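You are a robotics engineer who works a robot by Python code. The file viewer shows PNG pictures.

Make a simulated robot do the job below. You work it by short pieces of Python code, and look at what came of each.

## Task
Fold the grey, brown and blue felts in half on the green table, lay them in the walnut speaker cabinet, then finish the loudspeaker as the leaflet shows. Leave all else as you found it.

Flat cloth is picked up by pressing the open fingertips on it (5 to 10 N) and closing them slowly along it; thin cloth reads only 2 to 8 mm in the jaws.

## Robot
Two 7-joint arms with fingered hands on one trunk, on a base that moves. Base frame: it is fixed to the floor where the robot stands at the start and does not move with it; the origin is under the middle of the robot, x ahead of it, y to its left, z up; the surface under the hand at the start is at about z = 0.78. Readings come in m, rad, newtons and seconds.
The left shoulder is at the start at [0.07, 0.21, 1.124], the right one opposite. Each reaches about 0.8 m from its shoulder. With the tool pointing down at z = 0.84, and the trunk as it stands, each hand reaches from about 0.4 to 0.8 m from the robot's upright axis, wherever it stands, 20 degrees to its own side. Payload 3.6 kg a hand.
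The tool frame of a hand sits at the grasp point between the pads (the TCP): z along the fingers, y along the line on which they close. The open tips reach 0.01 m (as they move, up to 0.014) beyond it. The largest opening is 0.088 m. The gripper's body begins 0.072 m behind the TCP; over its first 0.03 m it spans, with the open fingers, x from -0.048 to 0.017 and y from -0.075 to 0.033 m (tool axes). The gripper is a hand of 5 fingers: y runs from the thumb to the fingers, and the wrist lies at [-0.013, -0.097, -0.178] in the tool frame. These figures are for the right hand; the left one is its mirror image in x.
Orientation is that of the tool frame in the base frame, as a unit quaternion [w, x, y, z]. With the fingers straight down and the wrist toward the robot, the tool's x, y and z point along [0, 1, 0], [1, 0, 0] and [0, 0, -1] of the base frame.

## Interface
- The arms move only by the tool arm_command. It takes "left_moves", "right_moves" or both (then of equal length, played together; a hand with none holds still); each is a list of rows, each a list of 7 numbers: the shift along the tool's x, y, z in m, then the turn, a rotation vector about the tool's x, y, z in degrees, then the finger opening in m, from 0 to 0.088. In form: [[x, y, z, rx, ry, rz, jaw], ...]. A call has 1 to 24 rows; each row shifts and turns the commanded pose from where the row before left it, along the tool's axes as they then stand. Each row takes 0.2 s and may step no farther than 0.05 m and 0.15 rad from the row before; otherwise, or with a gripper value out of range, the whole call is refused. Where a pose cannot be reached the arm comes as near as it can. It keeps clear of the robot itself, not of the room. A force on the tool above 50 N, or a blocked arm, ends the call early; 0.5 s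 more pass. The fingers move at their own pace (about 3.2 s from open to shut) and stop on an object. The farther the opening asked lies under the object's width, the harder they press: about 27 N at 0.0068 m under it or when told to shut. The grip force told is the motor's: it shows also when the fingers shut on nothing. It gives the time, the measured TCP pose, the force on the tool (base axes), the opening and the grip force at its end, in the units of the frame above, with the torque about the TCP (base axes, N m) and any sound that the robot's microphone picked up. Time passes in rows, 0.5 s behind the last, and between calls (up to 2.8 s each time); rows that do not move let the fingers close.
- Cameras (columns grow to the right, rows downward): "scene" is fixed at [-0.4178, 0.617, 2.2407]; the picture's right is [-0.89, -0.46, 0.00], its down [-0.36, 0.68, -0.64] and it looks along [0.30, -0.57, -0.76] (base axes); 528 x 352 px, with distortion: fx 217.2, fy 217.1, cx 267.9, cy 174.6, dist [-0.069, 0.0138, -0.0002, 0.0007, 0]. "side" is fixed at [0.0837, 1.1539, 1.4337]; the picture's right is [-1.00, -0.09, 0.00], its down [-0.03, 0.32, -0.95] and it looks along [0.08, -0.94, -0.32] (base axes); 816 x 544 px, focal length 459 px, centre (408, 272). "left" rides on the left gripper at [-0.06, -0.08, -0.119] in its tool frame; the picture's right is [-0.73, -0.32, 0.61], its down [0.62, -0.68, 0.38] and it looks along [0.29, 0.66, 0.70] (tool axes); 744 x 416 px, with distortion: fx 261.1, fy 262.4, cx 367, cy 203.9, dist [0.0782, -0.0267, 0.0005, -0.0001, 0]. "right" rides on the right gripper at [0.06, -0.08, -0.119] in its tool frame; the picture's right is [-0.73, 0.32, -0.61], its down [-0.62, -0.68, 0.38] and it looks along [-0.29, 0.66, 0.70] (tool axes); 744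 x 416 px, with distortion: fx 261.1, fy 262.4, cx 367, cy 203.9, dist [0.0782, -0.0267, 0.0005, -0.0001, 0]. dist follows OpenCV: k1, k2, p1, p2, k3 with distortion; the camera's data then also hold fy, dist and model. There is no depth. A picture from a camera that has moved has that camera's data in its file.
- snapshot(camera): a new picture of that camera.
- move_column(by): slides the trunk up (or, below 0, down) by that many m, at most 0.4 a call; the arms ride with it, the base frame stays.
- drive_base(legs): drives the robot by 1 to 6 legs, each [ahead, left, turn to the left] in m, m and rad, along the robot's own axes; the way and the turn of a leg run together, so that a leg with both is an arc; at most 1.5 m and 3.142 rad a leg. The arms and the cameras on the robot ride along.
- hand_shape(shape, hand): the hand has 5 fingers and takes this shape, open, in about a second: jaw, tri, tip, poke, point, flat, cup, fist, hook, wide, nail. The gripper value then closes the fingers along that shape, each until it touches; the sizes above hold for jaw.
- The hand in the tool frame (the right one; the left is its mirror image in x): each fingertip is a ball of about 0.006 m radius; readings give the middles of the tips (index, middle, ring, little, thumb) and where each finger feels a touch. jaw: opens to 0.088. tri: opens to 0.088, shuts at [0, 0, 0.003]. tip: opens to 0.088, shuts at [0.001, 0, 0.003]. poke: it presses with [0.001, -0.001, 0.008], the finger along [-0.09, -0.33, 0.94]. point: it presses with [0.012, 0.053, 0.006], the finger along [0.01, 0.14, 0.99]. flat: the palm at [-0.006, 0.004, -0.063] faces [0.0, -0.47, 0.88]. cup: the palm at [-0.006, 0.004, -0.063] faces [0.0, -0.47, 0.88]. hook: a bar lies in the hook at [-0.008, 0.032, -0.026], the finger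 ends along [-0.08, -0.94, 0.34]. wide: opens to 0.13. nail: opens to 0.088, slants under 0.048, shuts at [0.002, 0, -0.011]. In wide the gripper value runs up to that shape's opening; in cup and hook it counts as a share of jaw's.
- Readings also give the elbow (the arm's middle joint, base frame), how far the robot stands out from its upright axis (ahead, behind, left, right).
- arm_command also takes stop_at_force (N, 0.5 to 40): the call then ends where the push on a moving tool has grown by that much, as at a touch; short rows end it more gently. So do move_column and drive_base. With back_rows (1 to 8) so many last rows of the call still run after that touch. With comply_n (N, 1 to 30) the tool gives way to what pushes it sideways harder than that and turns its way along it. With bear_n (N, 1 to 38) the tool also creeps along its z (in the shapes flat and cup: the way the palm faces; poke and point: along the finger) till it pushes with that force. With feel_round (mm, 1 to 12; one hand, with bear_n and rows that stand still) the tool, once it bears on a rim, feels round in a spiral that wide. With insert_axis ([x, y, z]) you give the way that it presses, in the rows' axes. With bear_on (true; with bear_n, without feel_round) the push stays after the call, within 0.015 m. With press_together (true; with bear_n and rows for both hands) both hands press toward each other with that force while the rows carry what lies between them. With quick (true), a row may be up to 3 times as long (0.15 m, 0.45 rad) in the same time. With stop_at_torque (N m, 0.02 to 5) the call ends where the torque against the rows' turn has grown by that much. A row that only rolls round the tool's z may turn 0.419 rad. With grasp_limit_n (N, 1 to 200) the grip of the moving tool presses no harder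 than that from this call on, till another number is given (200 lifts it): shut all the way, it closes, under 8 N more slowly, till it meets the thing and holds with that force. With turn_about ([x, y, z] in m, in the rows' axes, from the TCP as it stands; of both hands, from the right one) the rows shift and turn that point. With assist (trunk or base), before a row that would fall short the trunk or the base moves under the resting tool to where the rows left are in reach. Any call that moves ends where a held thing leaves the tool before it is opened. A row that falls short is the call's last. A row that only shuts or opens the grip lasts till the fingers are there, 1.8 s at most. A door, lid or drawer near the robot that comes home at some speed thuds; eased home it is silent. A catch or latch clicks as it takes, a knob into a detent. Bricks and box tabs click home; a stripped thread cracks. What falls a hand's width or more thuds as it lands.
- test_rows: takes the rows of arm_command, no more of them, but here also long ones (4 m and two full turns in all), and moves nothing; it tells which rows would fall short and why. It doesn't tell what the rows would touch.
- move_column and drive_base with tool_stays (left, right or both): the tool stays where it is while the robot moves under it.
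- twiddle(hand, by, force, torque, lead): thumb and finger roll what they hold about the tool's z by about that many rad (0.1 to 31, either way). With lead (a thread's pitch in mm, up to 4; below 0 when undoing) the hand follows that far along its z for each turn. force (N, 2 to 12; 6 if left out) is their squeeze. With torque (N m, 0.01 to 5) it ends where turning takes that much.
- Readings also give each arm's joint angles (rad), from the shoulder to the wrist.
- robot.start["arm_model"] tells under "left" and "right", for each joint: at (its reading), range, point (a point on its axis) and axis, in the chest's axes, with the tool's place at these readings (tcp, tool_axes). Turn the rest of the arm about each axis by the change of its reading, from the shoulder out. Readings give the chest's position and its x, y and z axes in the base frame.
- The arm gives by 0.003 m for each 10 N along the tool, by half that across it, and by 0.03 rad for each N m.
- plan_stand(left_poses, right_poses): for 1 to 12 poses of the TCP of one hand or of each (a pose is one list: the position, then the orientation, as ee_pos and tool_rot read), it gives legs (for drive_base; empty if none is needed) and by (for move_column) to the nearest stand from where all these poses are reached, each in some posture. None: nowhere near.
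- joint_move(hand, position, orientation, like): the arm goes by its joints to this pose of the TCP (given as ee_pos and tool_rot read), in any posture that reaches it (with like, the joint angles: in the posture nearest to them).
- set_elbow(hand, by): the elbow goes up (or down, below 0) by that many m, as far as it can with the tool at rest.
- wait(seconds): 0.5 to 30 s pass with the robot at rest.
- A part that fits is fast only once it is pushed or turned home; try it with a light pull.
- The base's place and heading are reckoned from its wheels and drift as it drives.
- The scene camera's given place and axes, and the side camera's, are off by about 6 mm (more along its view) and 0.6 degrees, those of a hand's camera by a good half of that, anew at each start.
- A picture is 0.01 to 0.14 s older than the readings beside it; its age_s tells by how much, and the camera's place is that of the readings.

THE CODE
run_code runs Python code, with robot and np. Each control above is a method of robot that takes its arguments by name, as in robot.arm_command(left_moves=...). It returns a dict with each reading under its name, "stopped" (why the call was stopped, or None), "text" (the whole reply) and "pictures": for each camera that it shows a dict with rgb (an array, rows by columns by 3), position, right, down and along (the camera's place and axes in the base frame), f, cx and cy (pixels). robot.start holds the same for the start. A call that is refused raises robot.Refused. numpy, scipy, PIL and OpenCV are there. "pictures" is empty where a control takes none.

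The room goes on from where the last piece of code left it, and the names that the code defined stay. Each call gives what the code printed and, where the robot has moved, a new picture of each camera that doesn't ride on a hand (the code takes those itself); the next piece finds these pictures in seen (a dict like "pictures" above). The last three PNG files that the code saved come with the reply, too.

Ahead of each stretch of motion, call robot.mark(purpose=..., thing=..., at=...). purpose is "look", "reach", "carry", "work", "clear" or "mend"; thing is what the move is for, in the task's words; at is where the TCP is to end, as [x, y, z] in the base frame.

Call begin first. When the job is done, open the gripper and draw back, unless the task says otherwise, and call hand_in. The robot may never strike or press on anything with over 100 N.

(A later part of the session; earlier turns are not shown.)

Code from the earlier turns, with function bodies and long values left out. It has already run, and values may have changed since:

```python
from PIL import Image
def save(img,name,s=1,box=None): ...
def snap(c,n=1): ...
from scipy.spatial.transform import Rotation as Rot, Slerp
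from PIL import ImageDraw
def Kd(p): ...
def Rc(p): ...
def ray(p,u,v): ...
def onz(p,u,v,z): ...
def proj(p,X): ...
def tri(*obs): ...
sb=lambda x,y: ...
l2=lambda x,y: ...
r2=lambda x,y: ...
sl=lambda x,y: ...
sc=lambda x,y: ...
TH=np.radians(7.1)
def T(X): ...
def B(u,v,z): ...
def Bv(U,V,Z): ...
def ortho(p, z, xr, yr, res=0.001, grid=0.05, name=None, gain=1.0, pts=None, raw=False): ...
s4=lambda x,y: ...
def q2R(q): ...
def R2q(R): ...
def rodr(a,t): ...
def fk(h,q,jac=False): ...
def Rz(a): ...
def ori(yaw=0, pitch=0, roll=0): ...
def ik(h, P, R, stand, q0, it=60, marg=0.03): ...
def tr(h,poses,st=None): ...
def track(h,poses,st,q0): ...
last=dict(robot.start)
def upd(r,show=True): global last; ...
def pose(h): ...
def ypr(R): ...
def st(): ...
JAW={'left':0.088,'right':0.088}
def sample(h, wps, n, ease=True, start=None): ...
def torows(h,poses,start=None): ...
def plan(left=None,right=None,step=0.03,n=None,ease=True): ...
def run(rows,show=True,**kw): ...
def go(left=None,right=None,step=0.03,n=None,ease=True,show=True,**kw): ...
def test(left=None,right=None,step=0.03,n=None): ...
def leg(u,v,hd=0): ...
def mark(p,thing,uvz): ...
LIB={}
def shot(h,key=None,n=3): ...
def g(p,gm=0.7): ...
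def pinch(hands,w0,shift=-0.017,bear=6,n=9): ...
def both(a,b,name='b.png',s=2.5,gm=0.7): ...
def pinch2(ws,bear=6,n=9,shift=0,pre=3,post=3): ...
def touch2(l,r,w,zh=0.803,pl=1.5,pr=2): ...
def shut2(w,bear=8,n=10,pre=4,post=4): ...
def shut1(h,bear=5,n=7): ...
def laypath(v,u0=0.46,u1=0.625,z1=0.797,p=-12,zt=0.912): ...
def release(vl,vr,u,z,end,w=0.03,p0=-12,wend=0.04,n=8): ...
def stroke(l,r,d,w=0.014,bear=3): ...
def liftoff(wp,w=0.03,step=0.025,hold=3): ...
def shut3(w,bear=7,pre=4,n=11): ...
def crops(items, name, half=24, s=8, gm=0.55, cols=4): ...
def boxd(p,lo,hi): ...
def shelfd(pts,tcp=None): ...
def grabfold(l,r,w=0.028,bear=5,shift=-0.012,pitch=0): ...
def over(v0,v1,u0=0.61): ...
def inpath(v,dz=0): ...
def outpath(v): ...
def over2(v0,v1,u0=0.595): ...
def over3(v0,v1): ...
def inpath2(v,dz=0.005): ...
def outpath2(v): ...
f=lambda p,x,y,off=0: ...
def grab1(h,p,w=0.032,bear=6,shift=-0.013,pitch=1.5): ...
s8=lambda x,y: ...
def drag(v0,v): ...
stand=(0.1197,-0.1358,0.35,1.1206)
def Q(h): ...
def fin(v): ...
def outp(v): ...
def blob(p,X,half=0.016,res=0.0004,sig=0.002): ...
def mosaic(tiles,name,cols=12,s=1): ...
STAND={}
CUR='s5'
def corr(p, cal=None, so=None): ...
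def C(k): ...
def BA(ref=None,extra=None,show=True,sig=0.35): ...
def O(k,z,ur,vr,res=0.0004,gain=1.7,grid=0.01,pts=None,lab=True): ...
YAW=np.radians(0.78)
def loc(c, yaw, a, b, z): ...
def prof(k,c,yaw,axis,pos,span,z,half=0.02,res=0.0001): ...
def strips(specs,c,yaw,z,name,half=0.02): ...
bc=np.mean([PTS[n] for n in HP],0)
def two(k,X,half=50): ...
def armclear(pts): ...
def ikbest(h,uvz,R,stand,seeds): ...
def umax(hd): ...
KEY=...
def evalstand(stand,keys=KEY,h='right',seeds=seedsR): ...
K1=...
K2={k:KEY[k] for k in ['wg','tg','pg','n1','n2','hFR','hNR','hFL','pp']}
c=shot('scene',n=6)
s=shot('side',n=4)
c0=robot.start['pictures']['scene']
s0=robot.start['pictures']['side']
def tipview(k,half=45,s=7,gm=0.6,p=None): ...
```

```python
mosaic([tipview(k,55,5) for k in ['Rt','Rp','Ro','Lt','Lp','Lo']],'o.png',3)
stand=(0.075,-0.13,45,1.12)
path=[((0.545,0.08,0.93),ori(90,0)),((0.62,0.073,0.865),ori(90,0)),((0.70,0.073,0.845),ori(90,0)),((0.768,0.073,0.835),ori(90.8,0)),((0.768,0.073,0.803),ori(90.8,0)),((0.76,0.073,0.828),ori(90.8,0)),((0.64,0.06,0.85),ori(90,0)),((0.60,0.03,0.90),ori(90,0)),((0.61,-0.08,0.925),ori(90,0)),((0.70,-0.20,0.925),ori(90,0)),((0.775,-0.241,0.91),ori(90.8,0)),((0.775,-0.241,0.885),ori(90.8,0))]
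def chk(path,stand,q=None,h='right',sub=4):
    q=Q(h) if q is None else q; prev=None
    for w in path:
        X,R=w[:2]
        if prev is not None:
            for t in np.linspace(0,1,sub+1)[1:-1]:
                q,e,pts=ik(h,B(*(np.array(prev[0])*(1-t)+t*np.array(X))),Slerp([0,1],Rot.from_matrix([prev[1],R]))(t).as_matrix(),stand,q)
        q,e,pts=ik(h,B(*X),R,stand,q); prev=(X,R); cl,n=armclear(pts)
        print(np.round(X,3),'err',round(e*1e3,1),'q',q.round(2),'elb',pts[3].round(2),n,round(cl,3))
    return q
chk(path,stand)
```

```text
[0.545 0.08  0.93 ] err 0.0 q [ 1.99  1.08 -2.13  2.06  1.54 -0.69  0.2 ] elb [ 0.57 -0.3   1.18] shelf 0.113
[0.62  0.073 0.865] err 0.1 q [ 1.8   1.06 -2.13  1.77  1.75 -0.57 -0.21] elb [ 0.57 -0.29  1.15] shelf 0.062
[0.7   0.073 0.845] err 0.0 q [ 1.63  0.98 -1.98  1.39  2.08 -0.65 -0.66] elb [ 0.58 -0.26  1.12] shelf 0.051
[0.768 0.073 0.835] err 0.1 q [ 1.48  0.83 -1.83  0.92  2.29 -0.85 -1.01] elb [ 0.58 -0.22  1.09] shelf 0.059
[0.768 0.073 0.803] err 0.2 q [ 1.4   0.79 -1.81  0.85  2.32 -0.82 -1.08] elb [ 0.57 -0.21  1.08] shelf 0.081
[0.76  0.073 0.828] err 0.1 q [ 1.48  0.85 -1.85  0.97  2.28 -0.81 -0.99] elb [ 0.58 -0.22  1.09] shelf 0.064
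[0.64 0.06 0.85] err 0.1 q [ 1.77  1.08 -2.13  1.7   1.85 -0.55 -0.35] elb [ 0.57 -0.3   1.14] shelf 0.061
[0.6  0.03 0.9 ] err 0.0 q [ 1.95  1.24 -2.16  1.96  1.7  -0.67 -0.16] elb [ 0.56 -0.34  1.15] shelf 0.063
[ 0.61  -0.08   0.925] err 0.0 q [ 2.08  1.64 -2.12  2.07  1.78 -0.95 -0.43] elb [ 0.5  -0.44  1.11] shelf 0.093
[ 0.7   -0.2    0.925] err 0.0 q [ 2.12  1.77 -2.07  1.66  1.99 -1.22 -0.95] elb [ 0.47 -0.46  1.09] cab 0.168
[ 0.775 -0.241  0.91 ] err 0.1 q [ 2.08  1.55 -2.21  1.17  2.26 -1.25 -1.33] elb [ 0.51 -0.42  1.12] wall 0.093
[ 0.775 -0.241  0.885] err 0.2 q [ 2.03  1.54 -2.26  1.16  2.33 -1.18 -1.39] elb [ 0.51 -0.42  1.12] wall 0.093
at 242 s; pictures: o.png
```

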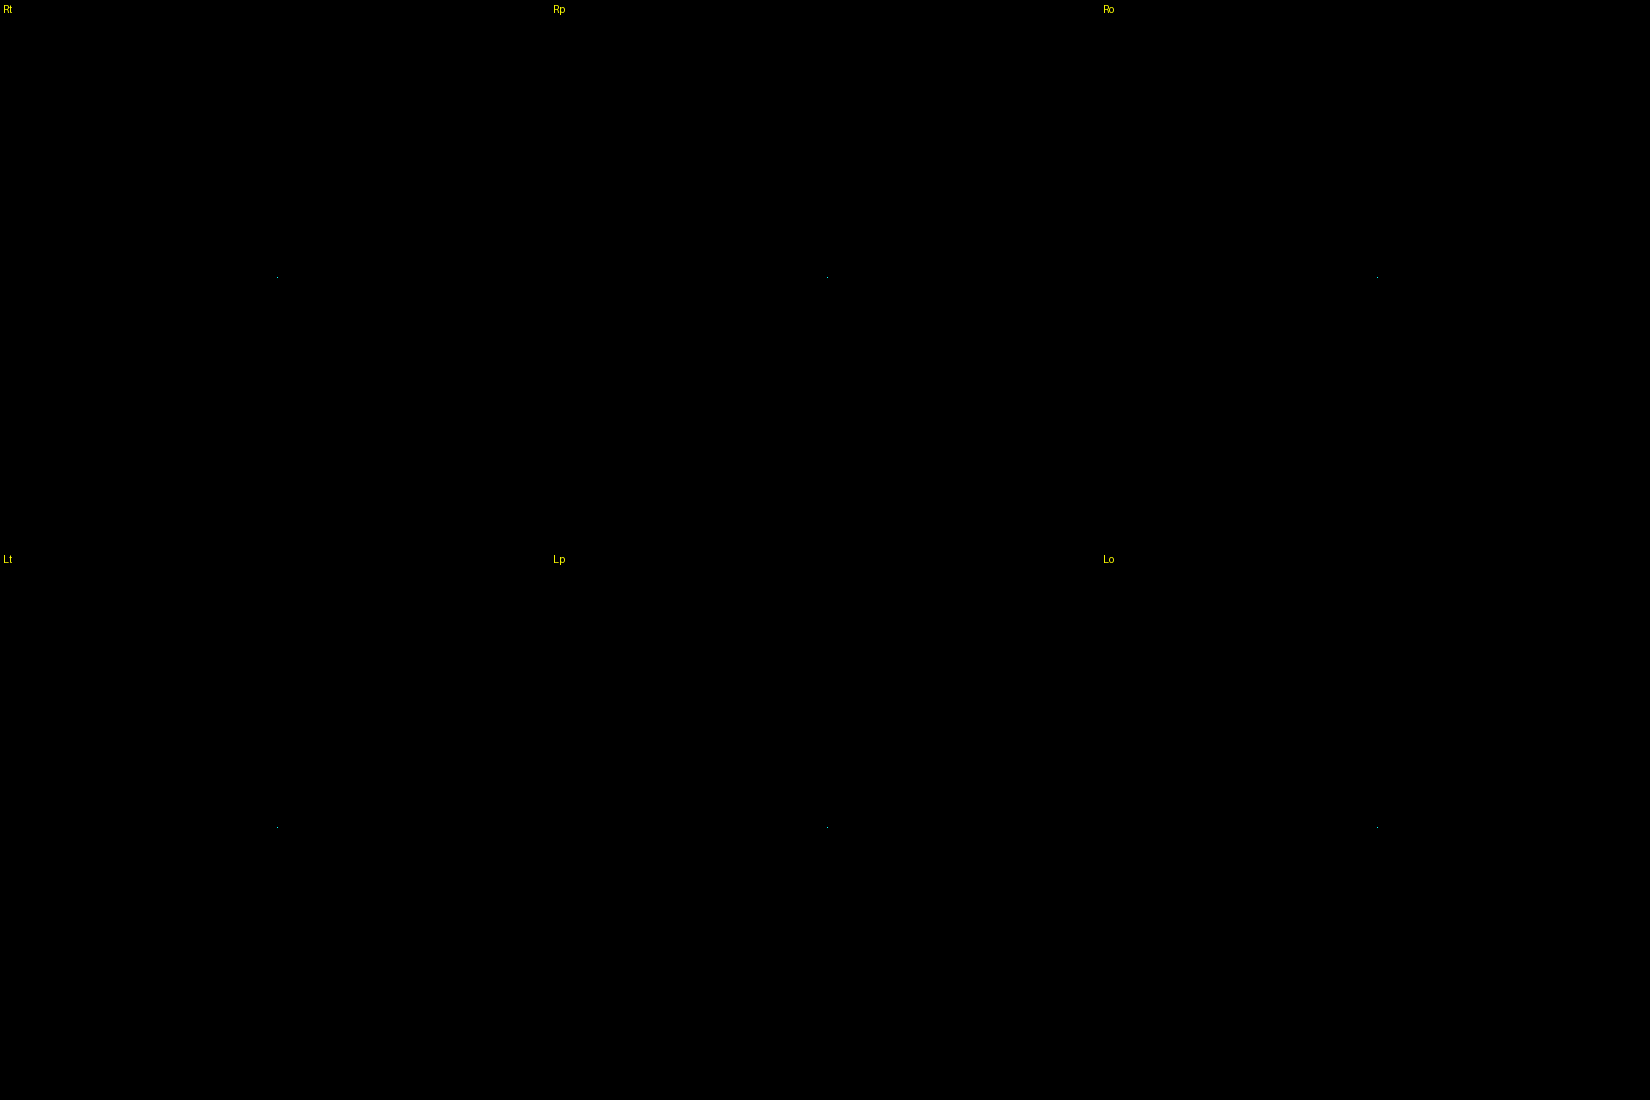

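```python
print(LIB['Rt']['tips'])
def tipview(k,half=45,s=7,gm=0.6,p=None):
    p=p or corr(LIB[k]); Pt,Rt=LIB[k]['tool']; tips=Pt+LIB[k]['tips']@Rt.T; c=proj(p,tips[[0,4]].mean(0)); x0,y0=int(c[0])-half,int(c[1])-half
    I=Image.fromarray(g(p,gm)).crop((x0,y0,x0+2*half,y0+2*half)).resize((2*half*s,2*half*s),Image.BICUBIC); D=ImageDraw.Draw(I)
    for t in tips:
        d=t-p['position']; d/=np.linalg.norm(d); e1=np.cross(d,[0,0,1.]); e1/=np.linalg.norm(e1); e2=np.cross(d,e1)
        a=np.linspace(0,2*np.pi,30); q=(proj(p,t+0.006*(np.outer(np.cos(a),e1)+np.outer(np.sin(a),e2)))-[x0,y0]+.5)*s
        D.line([tuple(x) for x in q],fill='cyan')
    D.text((3,3),k,fill='yellow'); return np.array(I)
mosaic([tipview(k,55,5) for k in ['Rt','Rp','Ro','Lt','Lp','Lo']],'o.png',3)
for stand in [(0.075,-0.13,45,1.05),(0.078,-0.11,40,1.04)]:
    print(stand); chk(path,stand)
```

```text
[[ 0.005   0.0198  0.0032]
 [-0.0089  0.0194  0.003 ]
 [-0.0241  0.0205  0.0007]
 [-0.0348  0.0223 -0.0096]
 [ 0.0008 -0.0199  0.0026]]
(0.075, -0.13, 45, 1.05)
[0.545 0.08  0.93 ] err 0.0 q [ 2.1   1.09 -2.02  2.04  1.72 -0.85  0.14] elb [ 0.56 -0.31  1.12] shelf 0.114
[0.62  0.073 0.865] err 0.0 q [ 1.92  1.1  -2.05  1.8   1.81 -0.74 -0.19] elb [ 0.57 -0.3   1.09] shelf 0.068
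[0.7   0.073 0.845] err 0.0 q [ 1.78  1.02 -1.97  1.44  2.05 -0.79 -0.57] elb [ 0.57 -0.28  1.08] shelf 0.063
[0.768 0.073 0.835] err 0.1 q [ 1.64  0.87 -1.86  1.    2.24 -0.94 -0.9 ] elb [ 0.58 -0.23  1.06] shelf 0.073
[0.768 0.073 0.803] err 0.1 q [ 1.57  0.86 -1.86  0.97  2.26 -0.89 -0.95] elb [ 0.58 -0.22  1.04] shelf 0.097
[0.76  0.073 0.828] err 0.1 q [ 1.64  0.89 -1.88  1.06  2.23 -0.9  -0.87] elb [ 0.58 -0.24  1.06] shelf 0.078
[0.64 0.06 0.85] err 0.0 q [ 1.89  1.12 -2.06  1.75  1.86 -0.73 -0.31] elb [ 0.57 -0.31  1.09] shelf 0.07
[0.6  0.03 0.9 ] err 0.0 q [ 2.06  1.26 -2.05  1.97  1.79 -0.86 -0.15] elb [ 0.55 -0.35  1.09] shelf 0.063
[ 0.61  -0.08   0.925] err 0.0 q [ 2.18  1.62 -1.99  2.05  1.86 -1.15 -0.37] elb [ 0.5  -0.44  1.05] shelf 0.093
[ 0.7   -0.2    0.925] err 0.1 q [ 2.07  1.73 -1.83  1.64  2.   -1.38 -0.85] elb [ 0.48 -0.46  1.03] cab 0.168
[ 0.775 -0.241  0.91 ] err 0.2 q [-0.1   1.67  0.08  1.17  2.27 -1.36 -1.25] elb [ 0.51 -0.42  1.08] wall 0.093
[ 0.775 -0.241  0.885] err 0.1 q [-0.13  1.63  0.07  1.18  2.27 -1.32 -1.27] elb [ 0.51 -0.42  1.07] wall 0.093
(0.078, -0.11, 40, 1.04)
[0.545 0.08  0.93 ] err 0.0 q [ 2.08  1.02 -1.97  2.02  1.77 -0.85  0.09] elb [ 0.55 -0.31  1.12] shelf 0.114
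[0.62  0.073 0.865] err 0.0 q [ 1.9   1.02 -2.    1.78  1.85 -0.76 -0.23] elb [ 0.56 -0.3   1.09] shelf 0.068
[0.7   0.073 0.845] err 0.0 q [ 1.76  0.94 -1.92  1.41  2.06 -0.83 -0.59] elb [ 0.57 -0.27  1.07] shelf 0.065
[0.768 0.073 0.835] err 0.1 q [ 1.63  0.78 -1.82  0.96  2.23 -0.98 -0.91] elb [ 0.57 -0.22  1.05] shelf 0.075
[0.768 0.073 0.803] err 0.1 q [ 1.57  0.77 -1.81  0.94  2.24 -0.93 -0.95] elb [ 0.57 -0.22  1.03] shelf 0.1
[0.76  0.073 0.828] err 0.1 q [ 1.63  0.8  -1.83  1.02  2.21 -0.94 -0.88] elb [ 0.57 -0.23  1.05] shelf 0.081
[0.64 0.06 0.85] err 0.0 q [ 1.87  1.04 -2.01  1.73  1.9  -0.75 -0.34] elb [ 0.56 -0.31  1.08] shelf 0.071
[0.6  0.03 0.9 ] err 0.0 q [ 2.03  1.18 -2.    1.94  1.84 -0.87 -0.19] elb [ 0.54 -0.35  1.09] shelf 0.063
[ 0.61  -0.08   0.925] err 0.0 q [ 2.14  1.52 -1.96  2.02  1.92 -1.13 -0.41] elb [ 0.49 -0.43  1.05] shelf 0.093
[ 0.7   -0.2    0.925] err 0.0 q [ 2.16  1.62 -1.94  1.6   2.05 -1.38 -0.88] elb [ 0.47 -0.45  1.04] cab 0.168
[ 0.775 -0.241  0.91 ] err 0.1 q [ 2.39  1.39 -2.43  1.11  2.32 -1.38 -1.28] elb [ 0.51 -0.41  1.08] wall 0.093
[ 0.775 -0.241  0.885] err 0.1 q [ 2.34  1.4  -2.44  1.13  2.35 -1.32 -1.32] elb [ 0.51 -0.41  1.07] wall 0.093
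at 242 s; pictures: o.png
```

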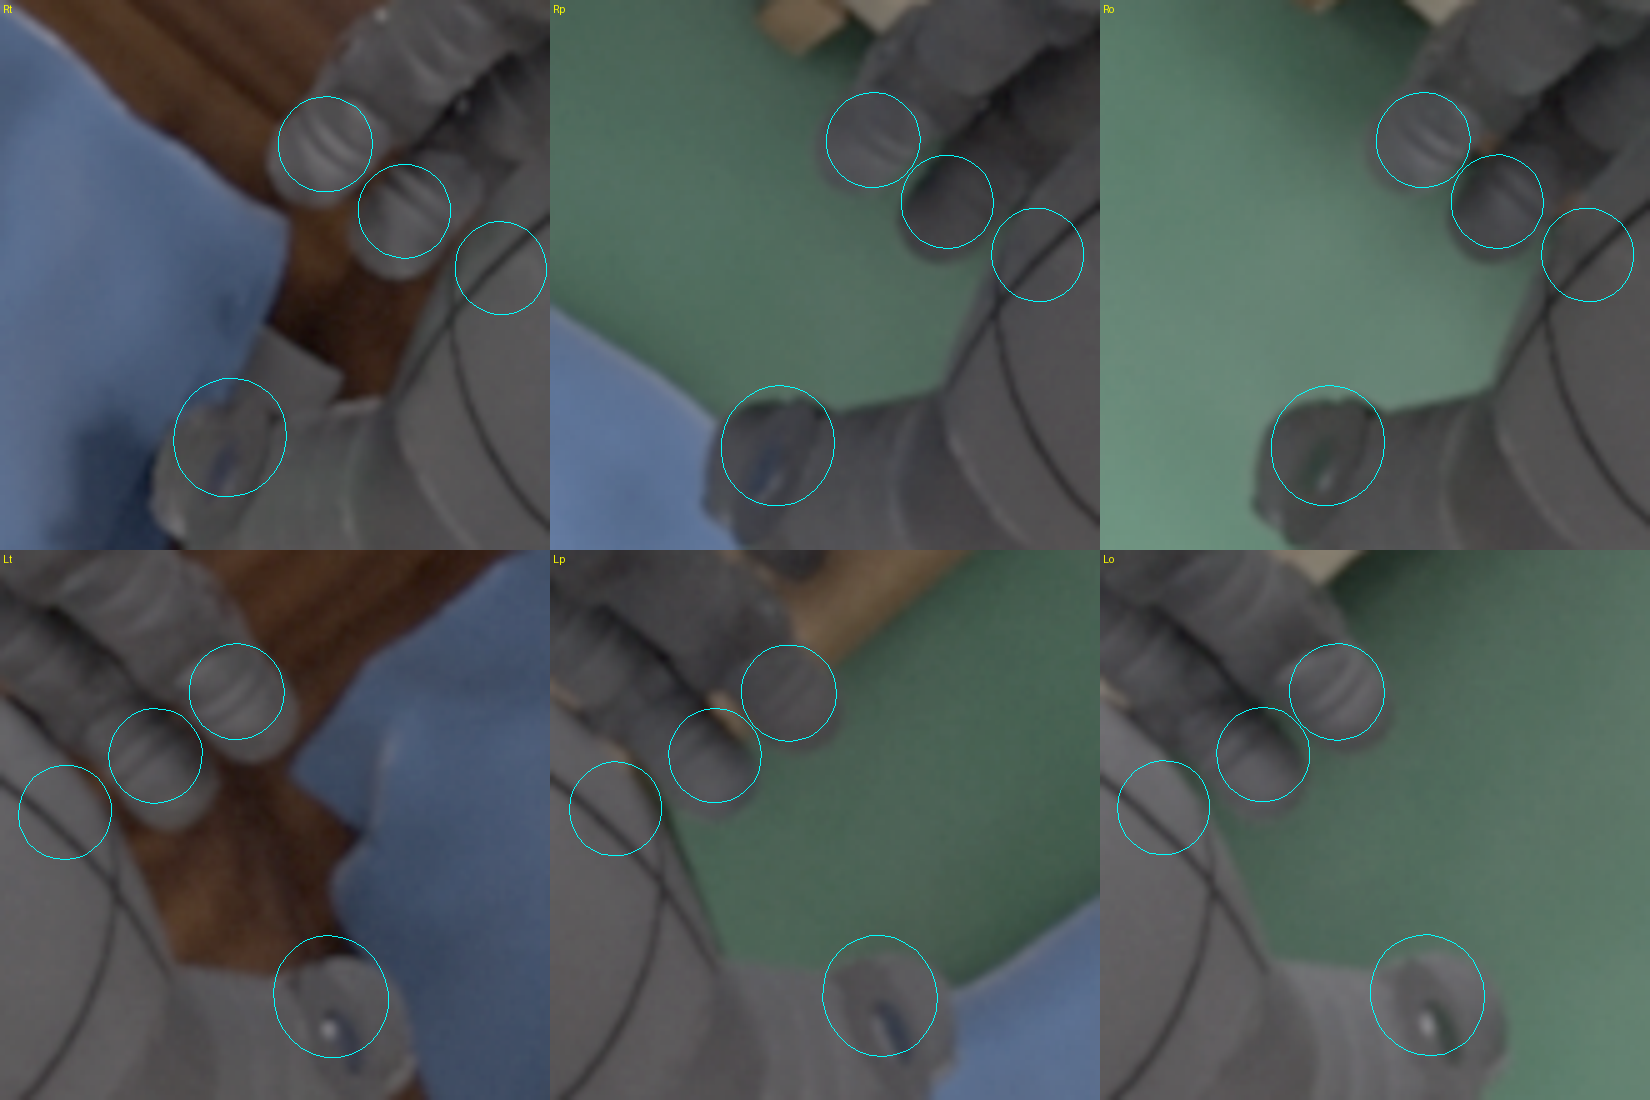

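```python
mark('reach','baffle',(0.768,0.073,0.803))
go(left=[((0.66,-0.15,0.96),ori(0,0),0.035),((0.55,-0.03,0.99),ori(0,0),0.045),((0.47,0.08,1.0),ori(0,0),0.05)],
   right=[((0.69,-0.32,0.94),ori(15,0),0.04),((0.60,-0.315,0.94),ori(45,0),0.062)],step=0.035)
if not last['stopped']:
    upd(robot.drive_base(legs=[leg(0.075,-0.13,45)]))
b=shot('right','Ru'); save(g(b,0.6),'b.png',2)
```

```text
t 245.0 stopped None base [ 0.1198 -0.1362  1.1208] 0.23
  left [0.5164 0.0149 0.995 ] [0.  0.  0.2] F [ 0.1 -0.  -0.1] w 0.0474 gf 0.0 elb [0.35 0.3  1.25]
  right [ 0.6144 -0.3169  0.9405] [39.7  0.2  0.4] F [ 0.1 -0.   0.7] w 0.059 gf 0.1 elb [ 0.35 -0.6   1.18]
  | left hand out of reach, approached as far as the arm can: row 10 (row 10: joint 4 at its end (1 is at the shoulder); short by 0.034 m and 0.0 rad)
  | left joints allow a turn about the tool's z of: [0.873, -1.92]
  | right joints allow a turn about the tool's z of: [2.269, -1.745]
t 247.6 stopped None base [ 0.0706 -0.1258  1.1208] 44.41
  left [0.2531 0.2564 0.995 ] [44.3 -0.   0.1] F [-0.8  0.8  0.2] w 0.0474 gf 0.0 elb [-0.07  0.35  1.25]
  right [0.5545 0.087  0.9404] [84.  -0.2  0.1] F [-0.2  0.   0.1] w 0.059 gf 0.0 elb [ 0.57 -0.3   1.18]
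at 248 s; pictures: scene, side, b.png
```

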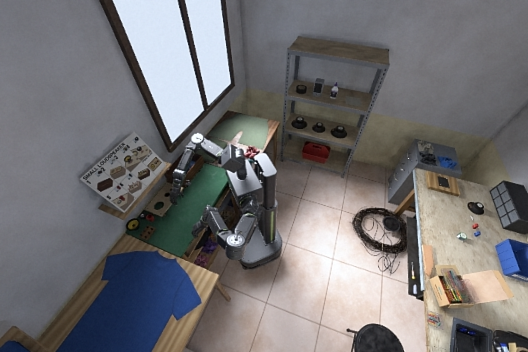

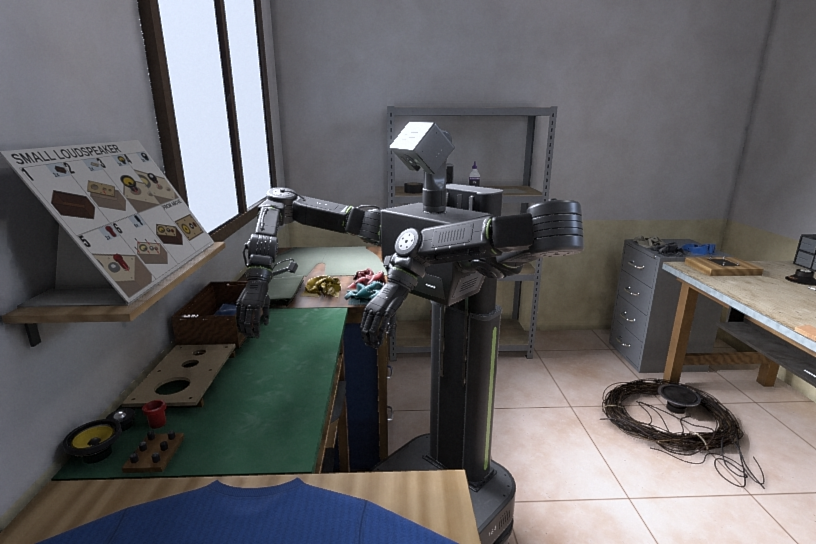

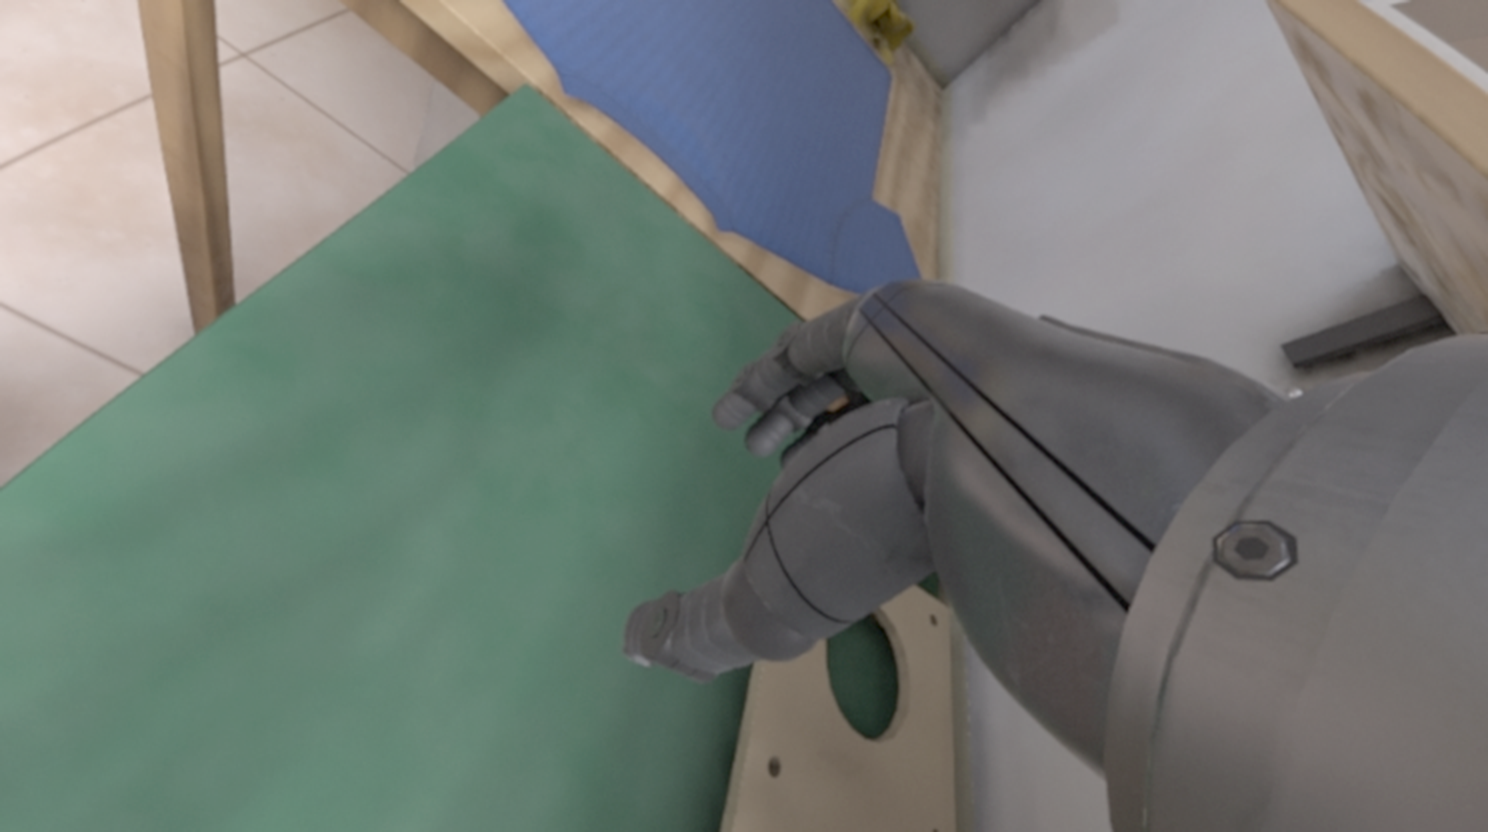

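```python
STAND['Ru']='s6'
upd(robot.hand_shape(shape='tri',hand='right'),False); print(last['right_fingertips'],last['right_gripper_width']); JAW['right']=last['right_gripper_width']
upd(robot.move_column(by=-0.07))
def here(): 
    b=last['robot x, y, heading']; x=T([b[0],b[1],0]); return (x[0],x[1],np.degrees(b[2]-TH),last['chest position'][2])
W=[((0.62,0.078,0.858),ori(89,0),0.07),((0.70,0.075,0.846),ori(90.8,0),0.064)]
chk(W,here()); test(right=W)
```

```text
[[0.0071, 0.0487, 0.0018], [-0.0082, 0.0498, 0.0042], [-0.0211, -0.0064, -0.0433], [-0.0313, -0.008, -0.0458], [0.0003, -0.0481, 0.0017]] 0.0802
t 250.2 stopped None base [ 0.0706 -0.1258  1.0505] 44.41
  left [0.2531 0.2565 0.9256] [44.3  0.1  0.1] F [-0.1  0.1  0.3] w 0.0474 gf 0.0 elb [-0.07  0.35  1.18]
  right [0.5543 0.0867 0.871 ] [84.  -0.1  0. ] F [-0.9  0.2  0.8] w 0.0824 gf 0.0 elb [ 0.57 -0.3   1.11]
[0.62  0.078 0.858] err 0.1 q [ 1.92  1.07 -2.07  1.78  1.81 -0.71 -0.19] elb [ 0.56 -0.3   1.1 ] shelf 0.074
[0.7   0.075 0.846] err 0.0 q [ 1.77  1.   -1.97  1.4   2.08 -0.8  -0.62] elb [ 0.57 -0.27  1.08] shelf 0.061
every row is in reach
right fingertips at the last pose, as now bent (base frame): [[0.672, 0.21, 0.844], [0.686, 0.212, 0.842], [0.707, 0.158, 0.892], [0.717, 0.159, 0.898], [0.692, 0.111, 0.845]]
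at 250 s; pictures: scene, side
```

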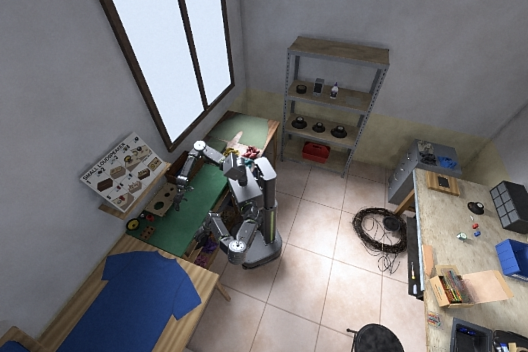

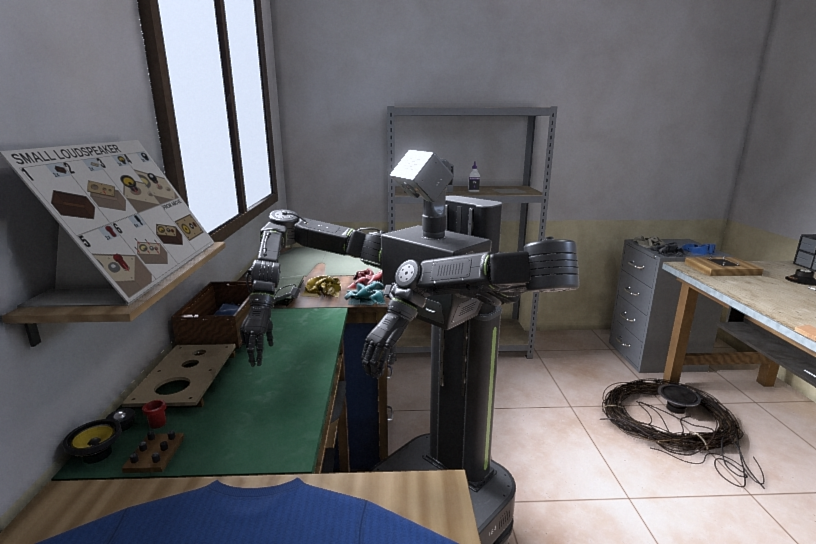

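```python
def rs(key,stand=None,n=4):
    p=shot('right',key,n); STAND[key]=stand or CUR; return p
CUR='s6'
go(right=[((0.61,0.08,0.854),ori(88,0),0.07),((0.675,0.076,0.842),ori(90.8,0),0.064)],step=0.025)
b=rs('Rv'); save(g(b,0.6),'b.png',2)
s=shot('side'); save(g(s,0.6),'s.png',4,(120,190,380,420)); print(last['right_fingertips'])
```

```text
t 251.8 stopped None base [ 0.0706 -0.1258  1.0507] 44.41
  left [0.2531 0.2564 0.925 ] [44.3 -0.   0.1] F [-0.1  0.   0.3] w 0.0474 gf 0.0 elb [-0.07  0.35  1.18]
  right [0.6749 0.0765 0.8419] [90.9 -0.1  0.2] F [-0.  -0.1  0.5] w 0.0669 gf 0.1 elb [ 0.57 -0.29  1.08]
  | right joints allow a turn about the tool's z of: [2.443, -0.873]
[[0.0075, 0.0382, 0.0036], [-0.0086, 0.037, 0.0024], [-0.0208, -0.0068, -0.0459], [-0.0312, -0.0054, -0.0517], [0.0, -0.0363, 0.0025]]
at 252 s; pictures: scene, side, b.png, s.png
```

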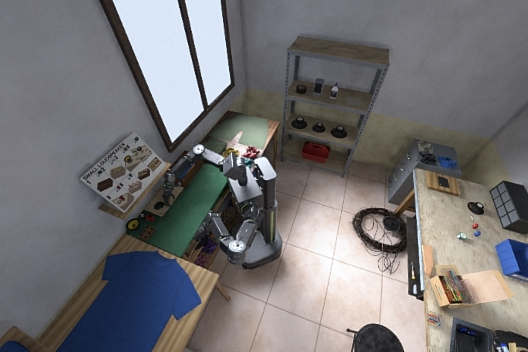

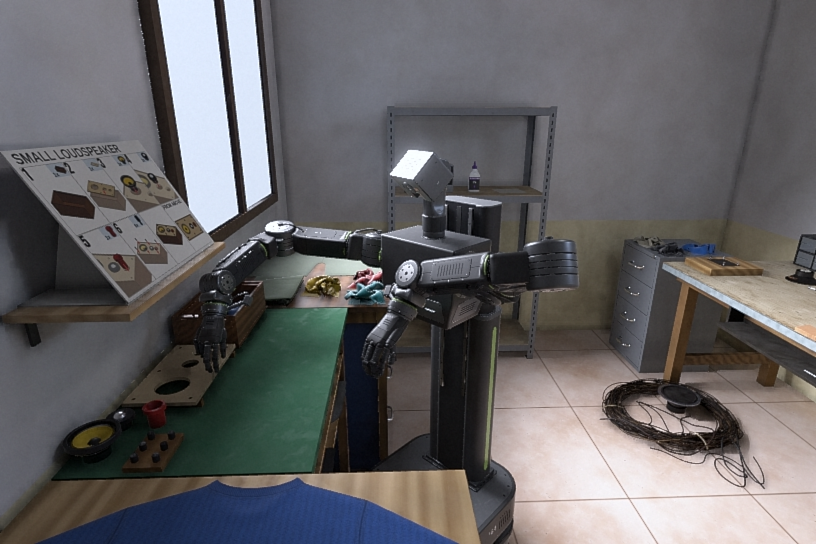

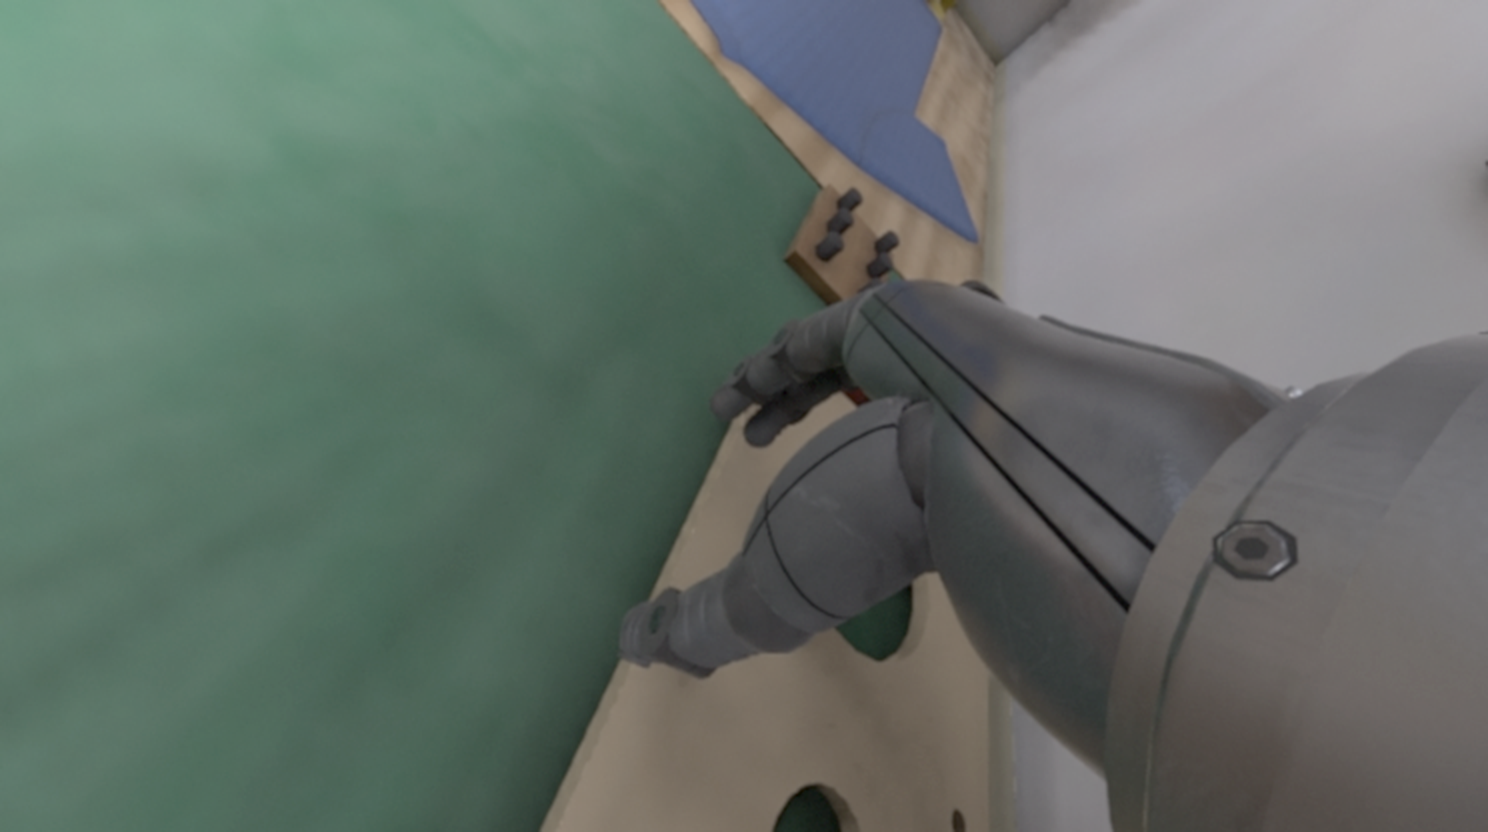

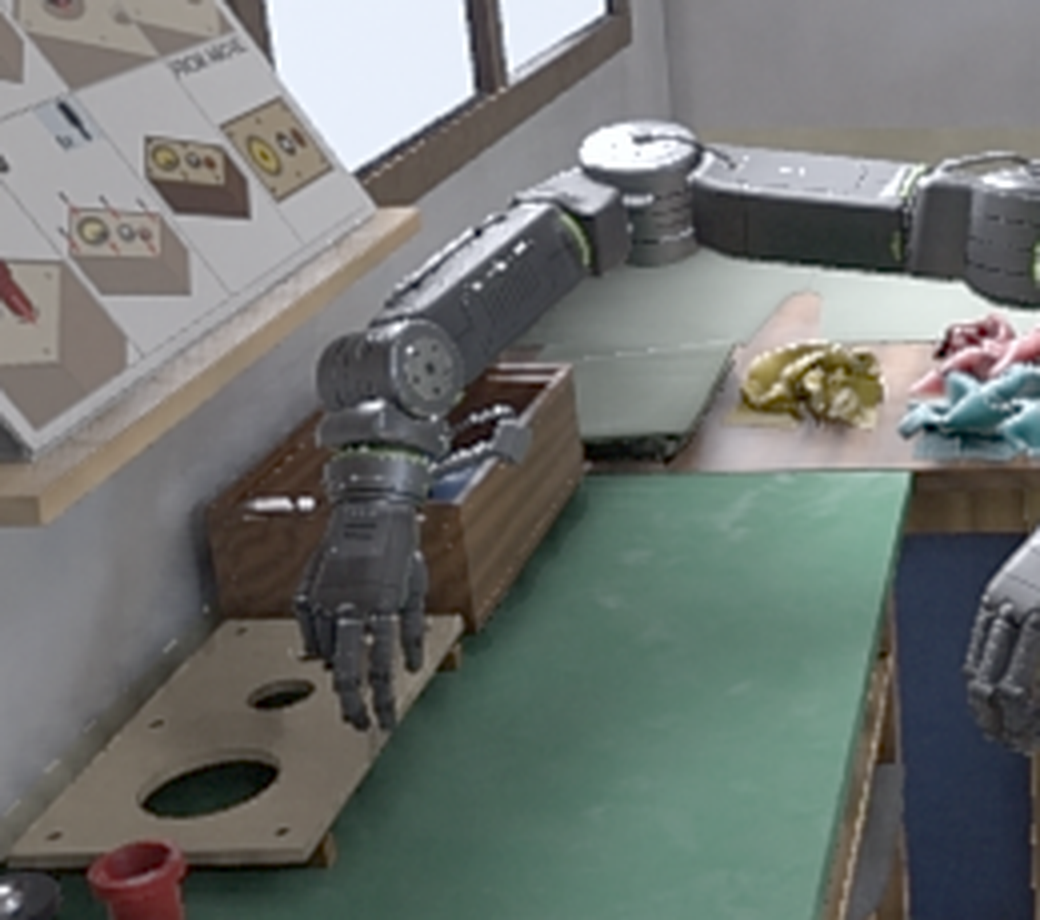

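```python
def plate(c,yaw,z=None):
    out=[]
    for a,b_,r in [(0,0.072,0.040),(0,-0.0365,0.021),(0,-0.098,0.017)]+[(sa*0.06585,sb*0.1278,0.004) for sa in(-1,1) for sb in(-1,0,1)]:
        x=loc(c,yaw,a,b_,0); out.append((float(x[0]),float(x[1]),r))
    for sa in(-1,1):
        for sb in(-1,1):
            x=loc(c,yaw,sa*0.0848,sb*0.1448,0); out.append((float(x[0]),float(x[1])))
    return out
mosaic([O(k,0.8072,(0.66,0.88),(-0.04,0.23),0.00036,pts=plate(bc,YAW)) for k in ['Ru','Rv']],'o.png',2)
```

```text
at 252 s; pictures: o.png
```

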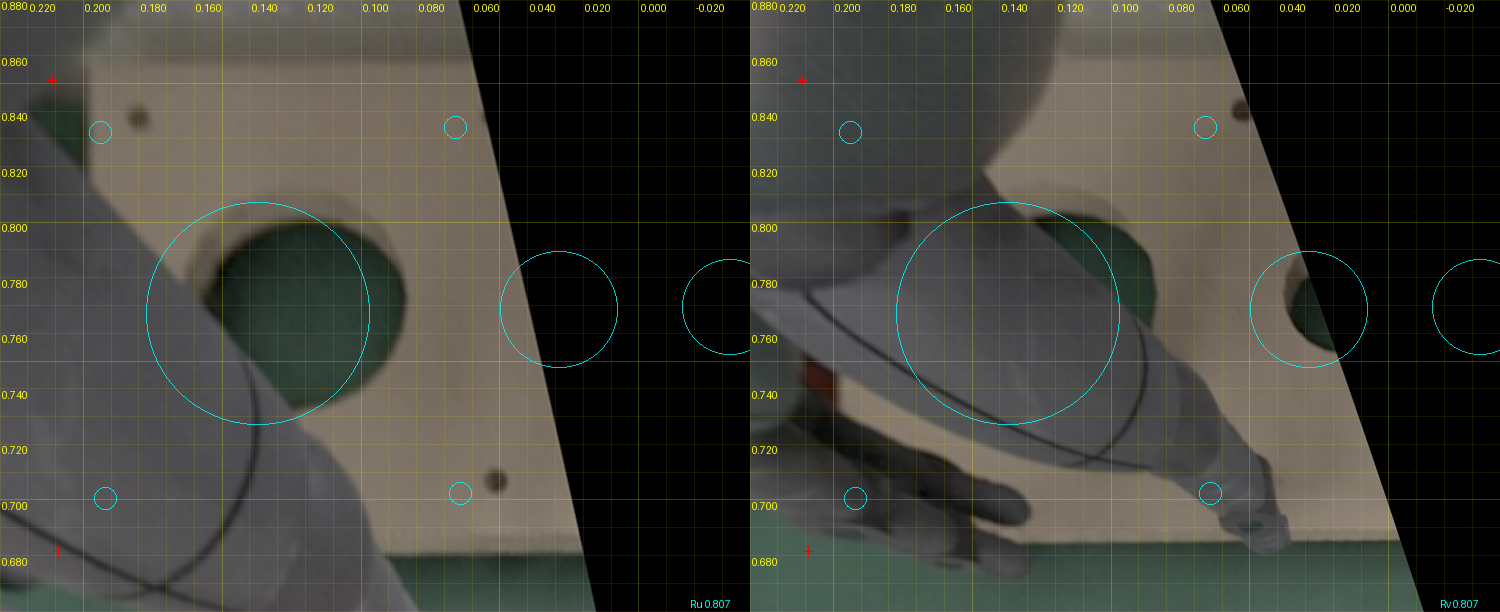

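```python
mark('reach','baffle',(0.7737,0.060,0.804))
go(right=[((0.74,0.065,0.834),ori(90.8,0),0.062),((0.7737,0.060,0.822),ori(90.8,0),0.06)],step=0.022)
b=rs('Rw'); save(g(b,0.6),'b.png',2); print(last['right_fingertips'])
def tipsT(h='right'):
    P_,R_=pose(h); return np.array([T(P_+R_@np.array(t)) for t in last[h+'_fingertips']])
tp=tipsT(); print(tp)
bc6=np.array([0.7736,0.0521,0.8072])
mosaic([O('Rw',0.8072,(0.66,0.88),(-0.04,0.23),0.0003,pts=plate(bc6,YAW)+[(t[0],t[1],0.006) for t in tp[[0,1,4]]])],'o.png',1)
```

```text
t 253.4 stopped None base [ 0.0706 -0.1258  1.0491] 44.41
  left [0.2535 0.2565 0.9248] [44.3 -0.   0.1] F [-0.4  0.3  0.4] w 0.0474 gf 0.0 elb [-0.07  0.35  1.18]
  right [0.7738 0.0598 0.8216] [90.9 -0.   0. ] F [0.5 0.8 0.8] w 0.0605 gf 0.1 elb [ 0.58 -0.24  1.05]
  | right joints allow a turn about the tool's z of: [2.443, -0.349]
[[0.0077, 0.0361, 0.004], [-0.0062, 0.0353, 0.0032], [-0.0208, -0.0068, -0.0459], [-0.0304, -0.0063, -0.0518], [-0.0004, -0.0361, 0.0029]]
[[0.7655 0.0958 0.8176]
 [0.7795 0.0952 0.8184]
 [0.7947 0.0533 0.8675]
 [0.8043 0.054  0.8734]
 [0.7748 0.0237 0.8187]]
at 253 s; pictures: scene, side, b.png, o.png
```

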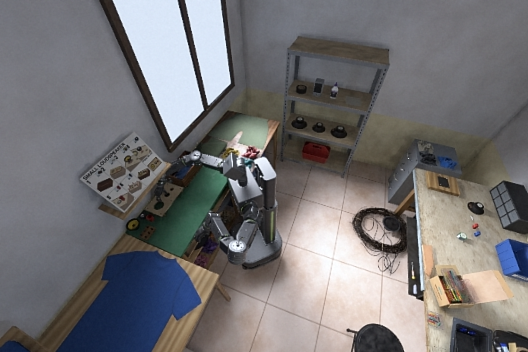

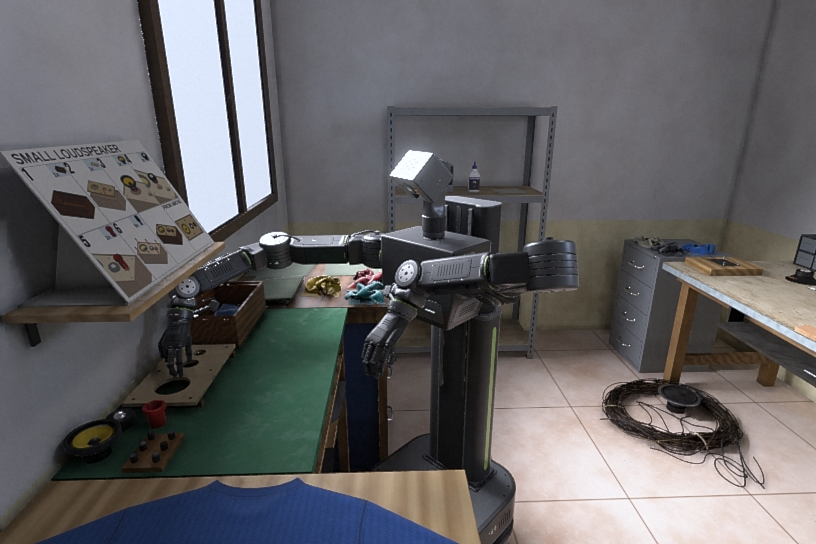

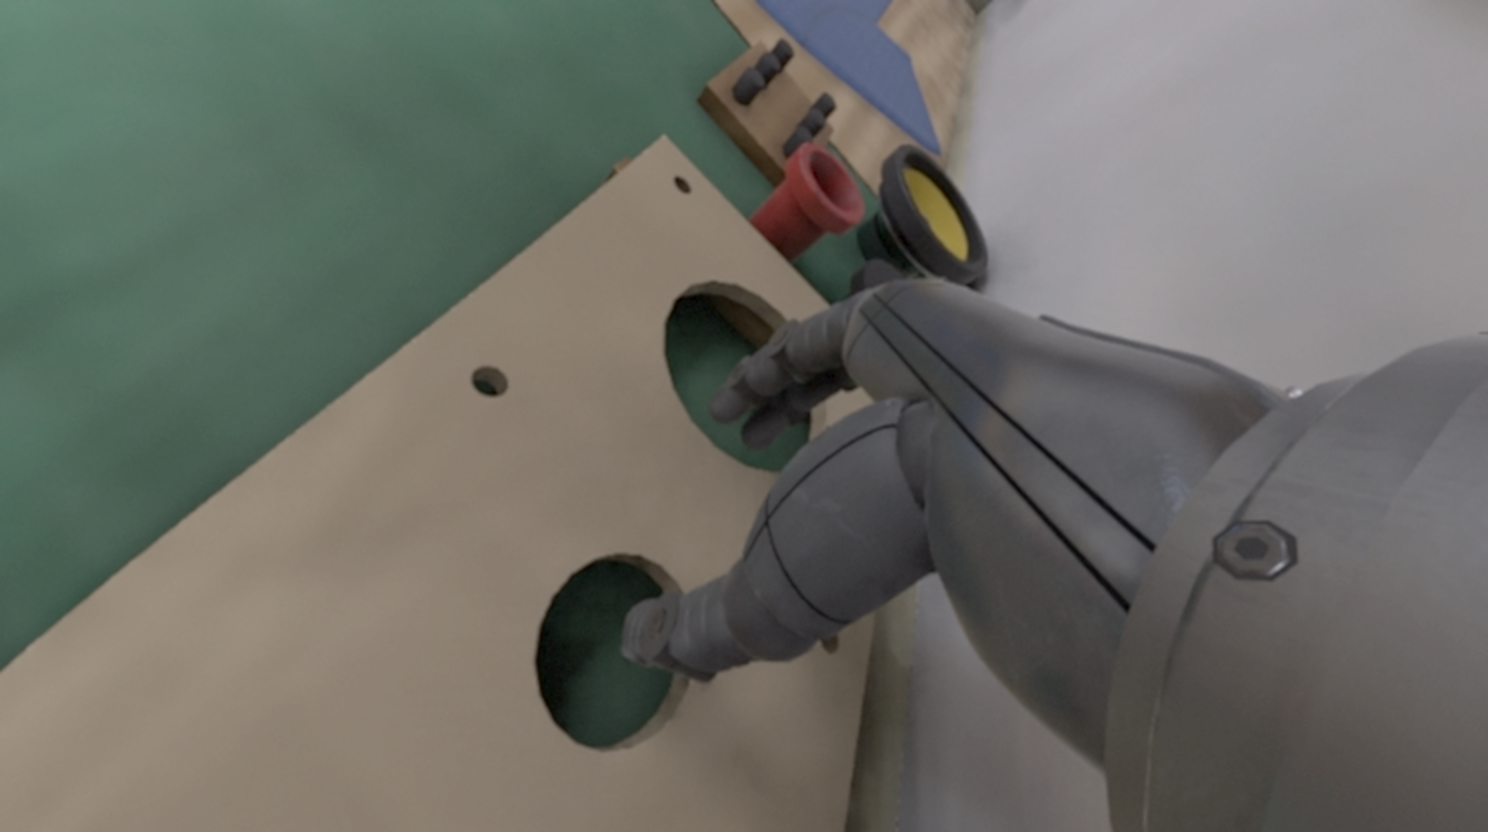

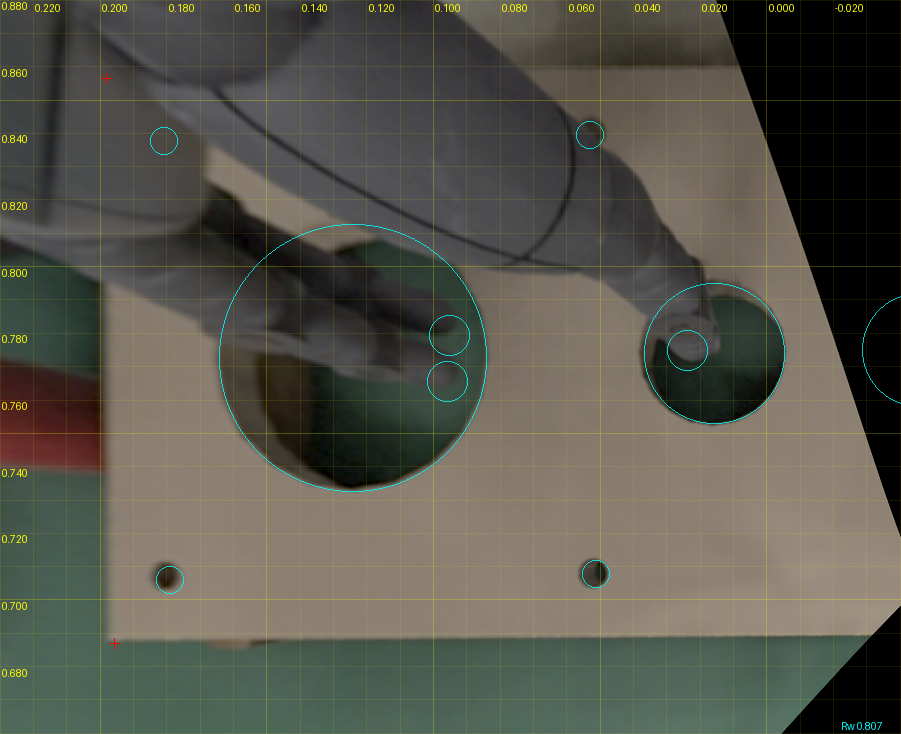

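```python
go(right=[((0.7737,0.0602,0.8045),ori(90.8,0),0.06)],n=4,stop_at_force=5)
if not last['stopped']:
    b=rs('Rx')
    r=upd(robot.arm_command(right_moves=[[0,0,0,0,0,0,0.03]]*2)); JAW['right']=0.03
    print(last['right_fingertips'],last['right_wrist_torque'])
    b=rs('Ry'); save(g(b,0.6),'b.png',2)
```

```text
t 254.9 stopped None base [ 0.0706 -0.1258  1.049 ] 44.41
  left [0.2534 0.2566 0.9248] [44.3 -0.   0.1] F [-0.4  0.5  0.5] w 0.0474 gf 0.0 elb [-0.07  0.35  1.18]
  right [0.7739 0.0606 0.8046] [90.4 -0.  -0.1] F [-0.4  0.3  0.7] w 0.0605 gf 0.0 elb [ 0.58 -0.24  1.04]
  | right joints allow a turn about the tool's z of: [0.524, -0.349]
t 257.2 stopped None base [ 0.0706 -0.1258  1.049 ] 44.41
  left [0.2534 0.2564 0.9248] [44.3 -0.   0.1] F [-0.2  0.   0.2] w 0.0474 gf 0.1 elb [-0.07  0.35  1.18]
  right [0.7739 0.0601 0.8045] [90.4 -0.1 -0.1] F [-0.2  0.   0.5] w 0.0349 gf 20.6 elb [ 0.58 -0.24  1.04]
  | left_mean force: [-0.27, 0.05, 0.4]
  | right_mean force: [0.17, 0.21, 0.52]
  | right_touch: [[0.0076, 0.0241, 0.0032], [-0.0071, 0.0241, 0.0029], -, -, [0.0002, -0.0212, 0.0023]]
  | right joints allow a turn about the tool's z of: [0.524, -0.349]
[[0.0078, 0.0271, 0.0035], [-0.0072, 0.0271, 0.0027], [-0.0213, -0.0053, -0.0548], [-0.0311, -0.0049, -0.0597], [-0.0001, -0.024, 0.0026]] [-0.02, 0.0, -0.01]
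at 257 s; pictures: scene, side, b.png
```

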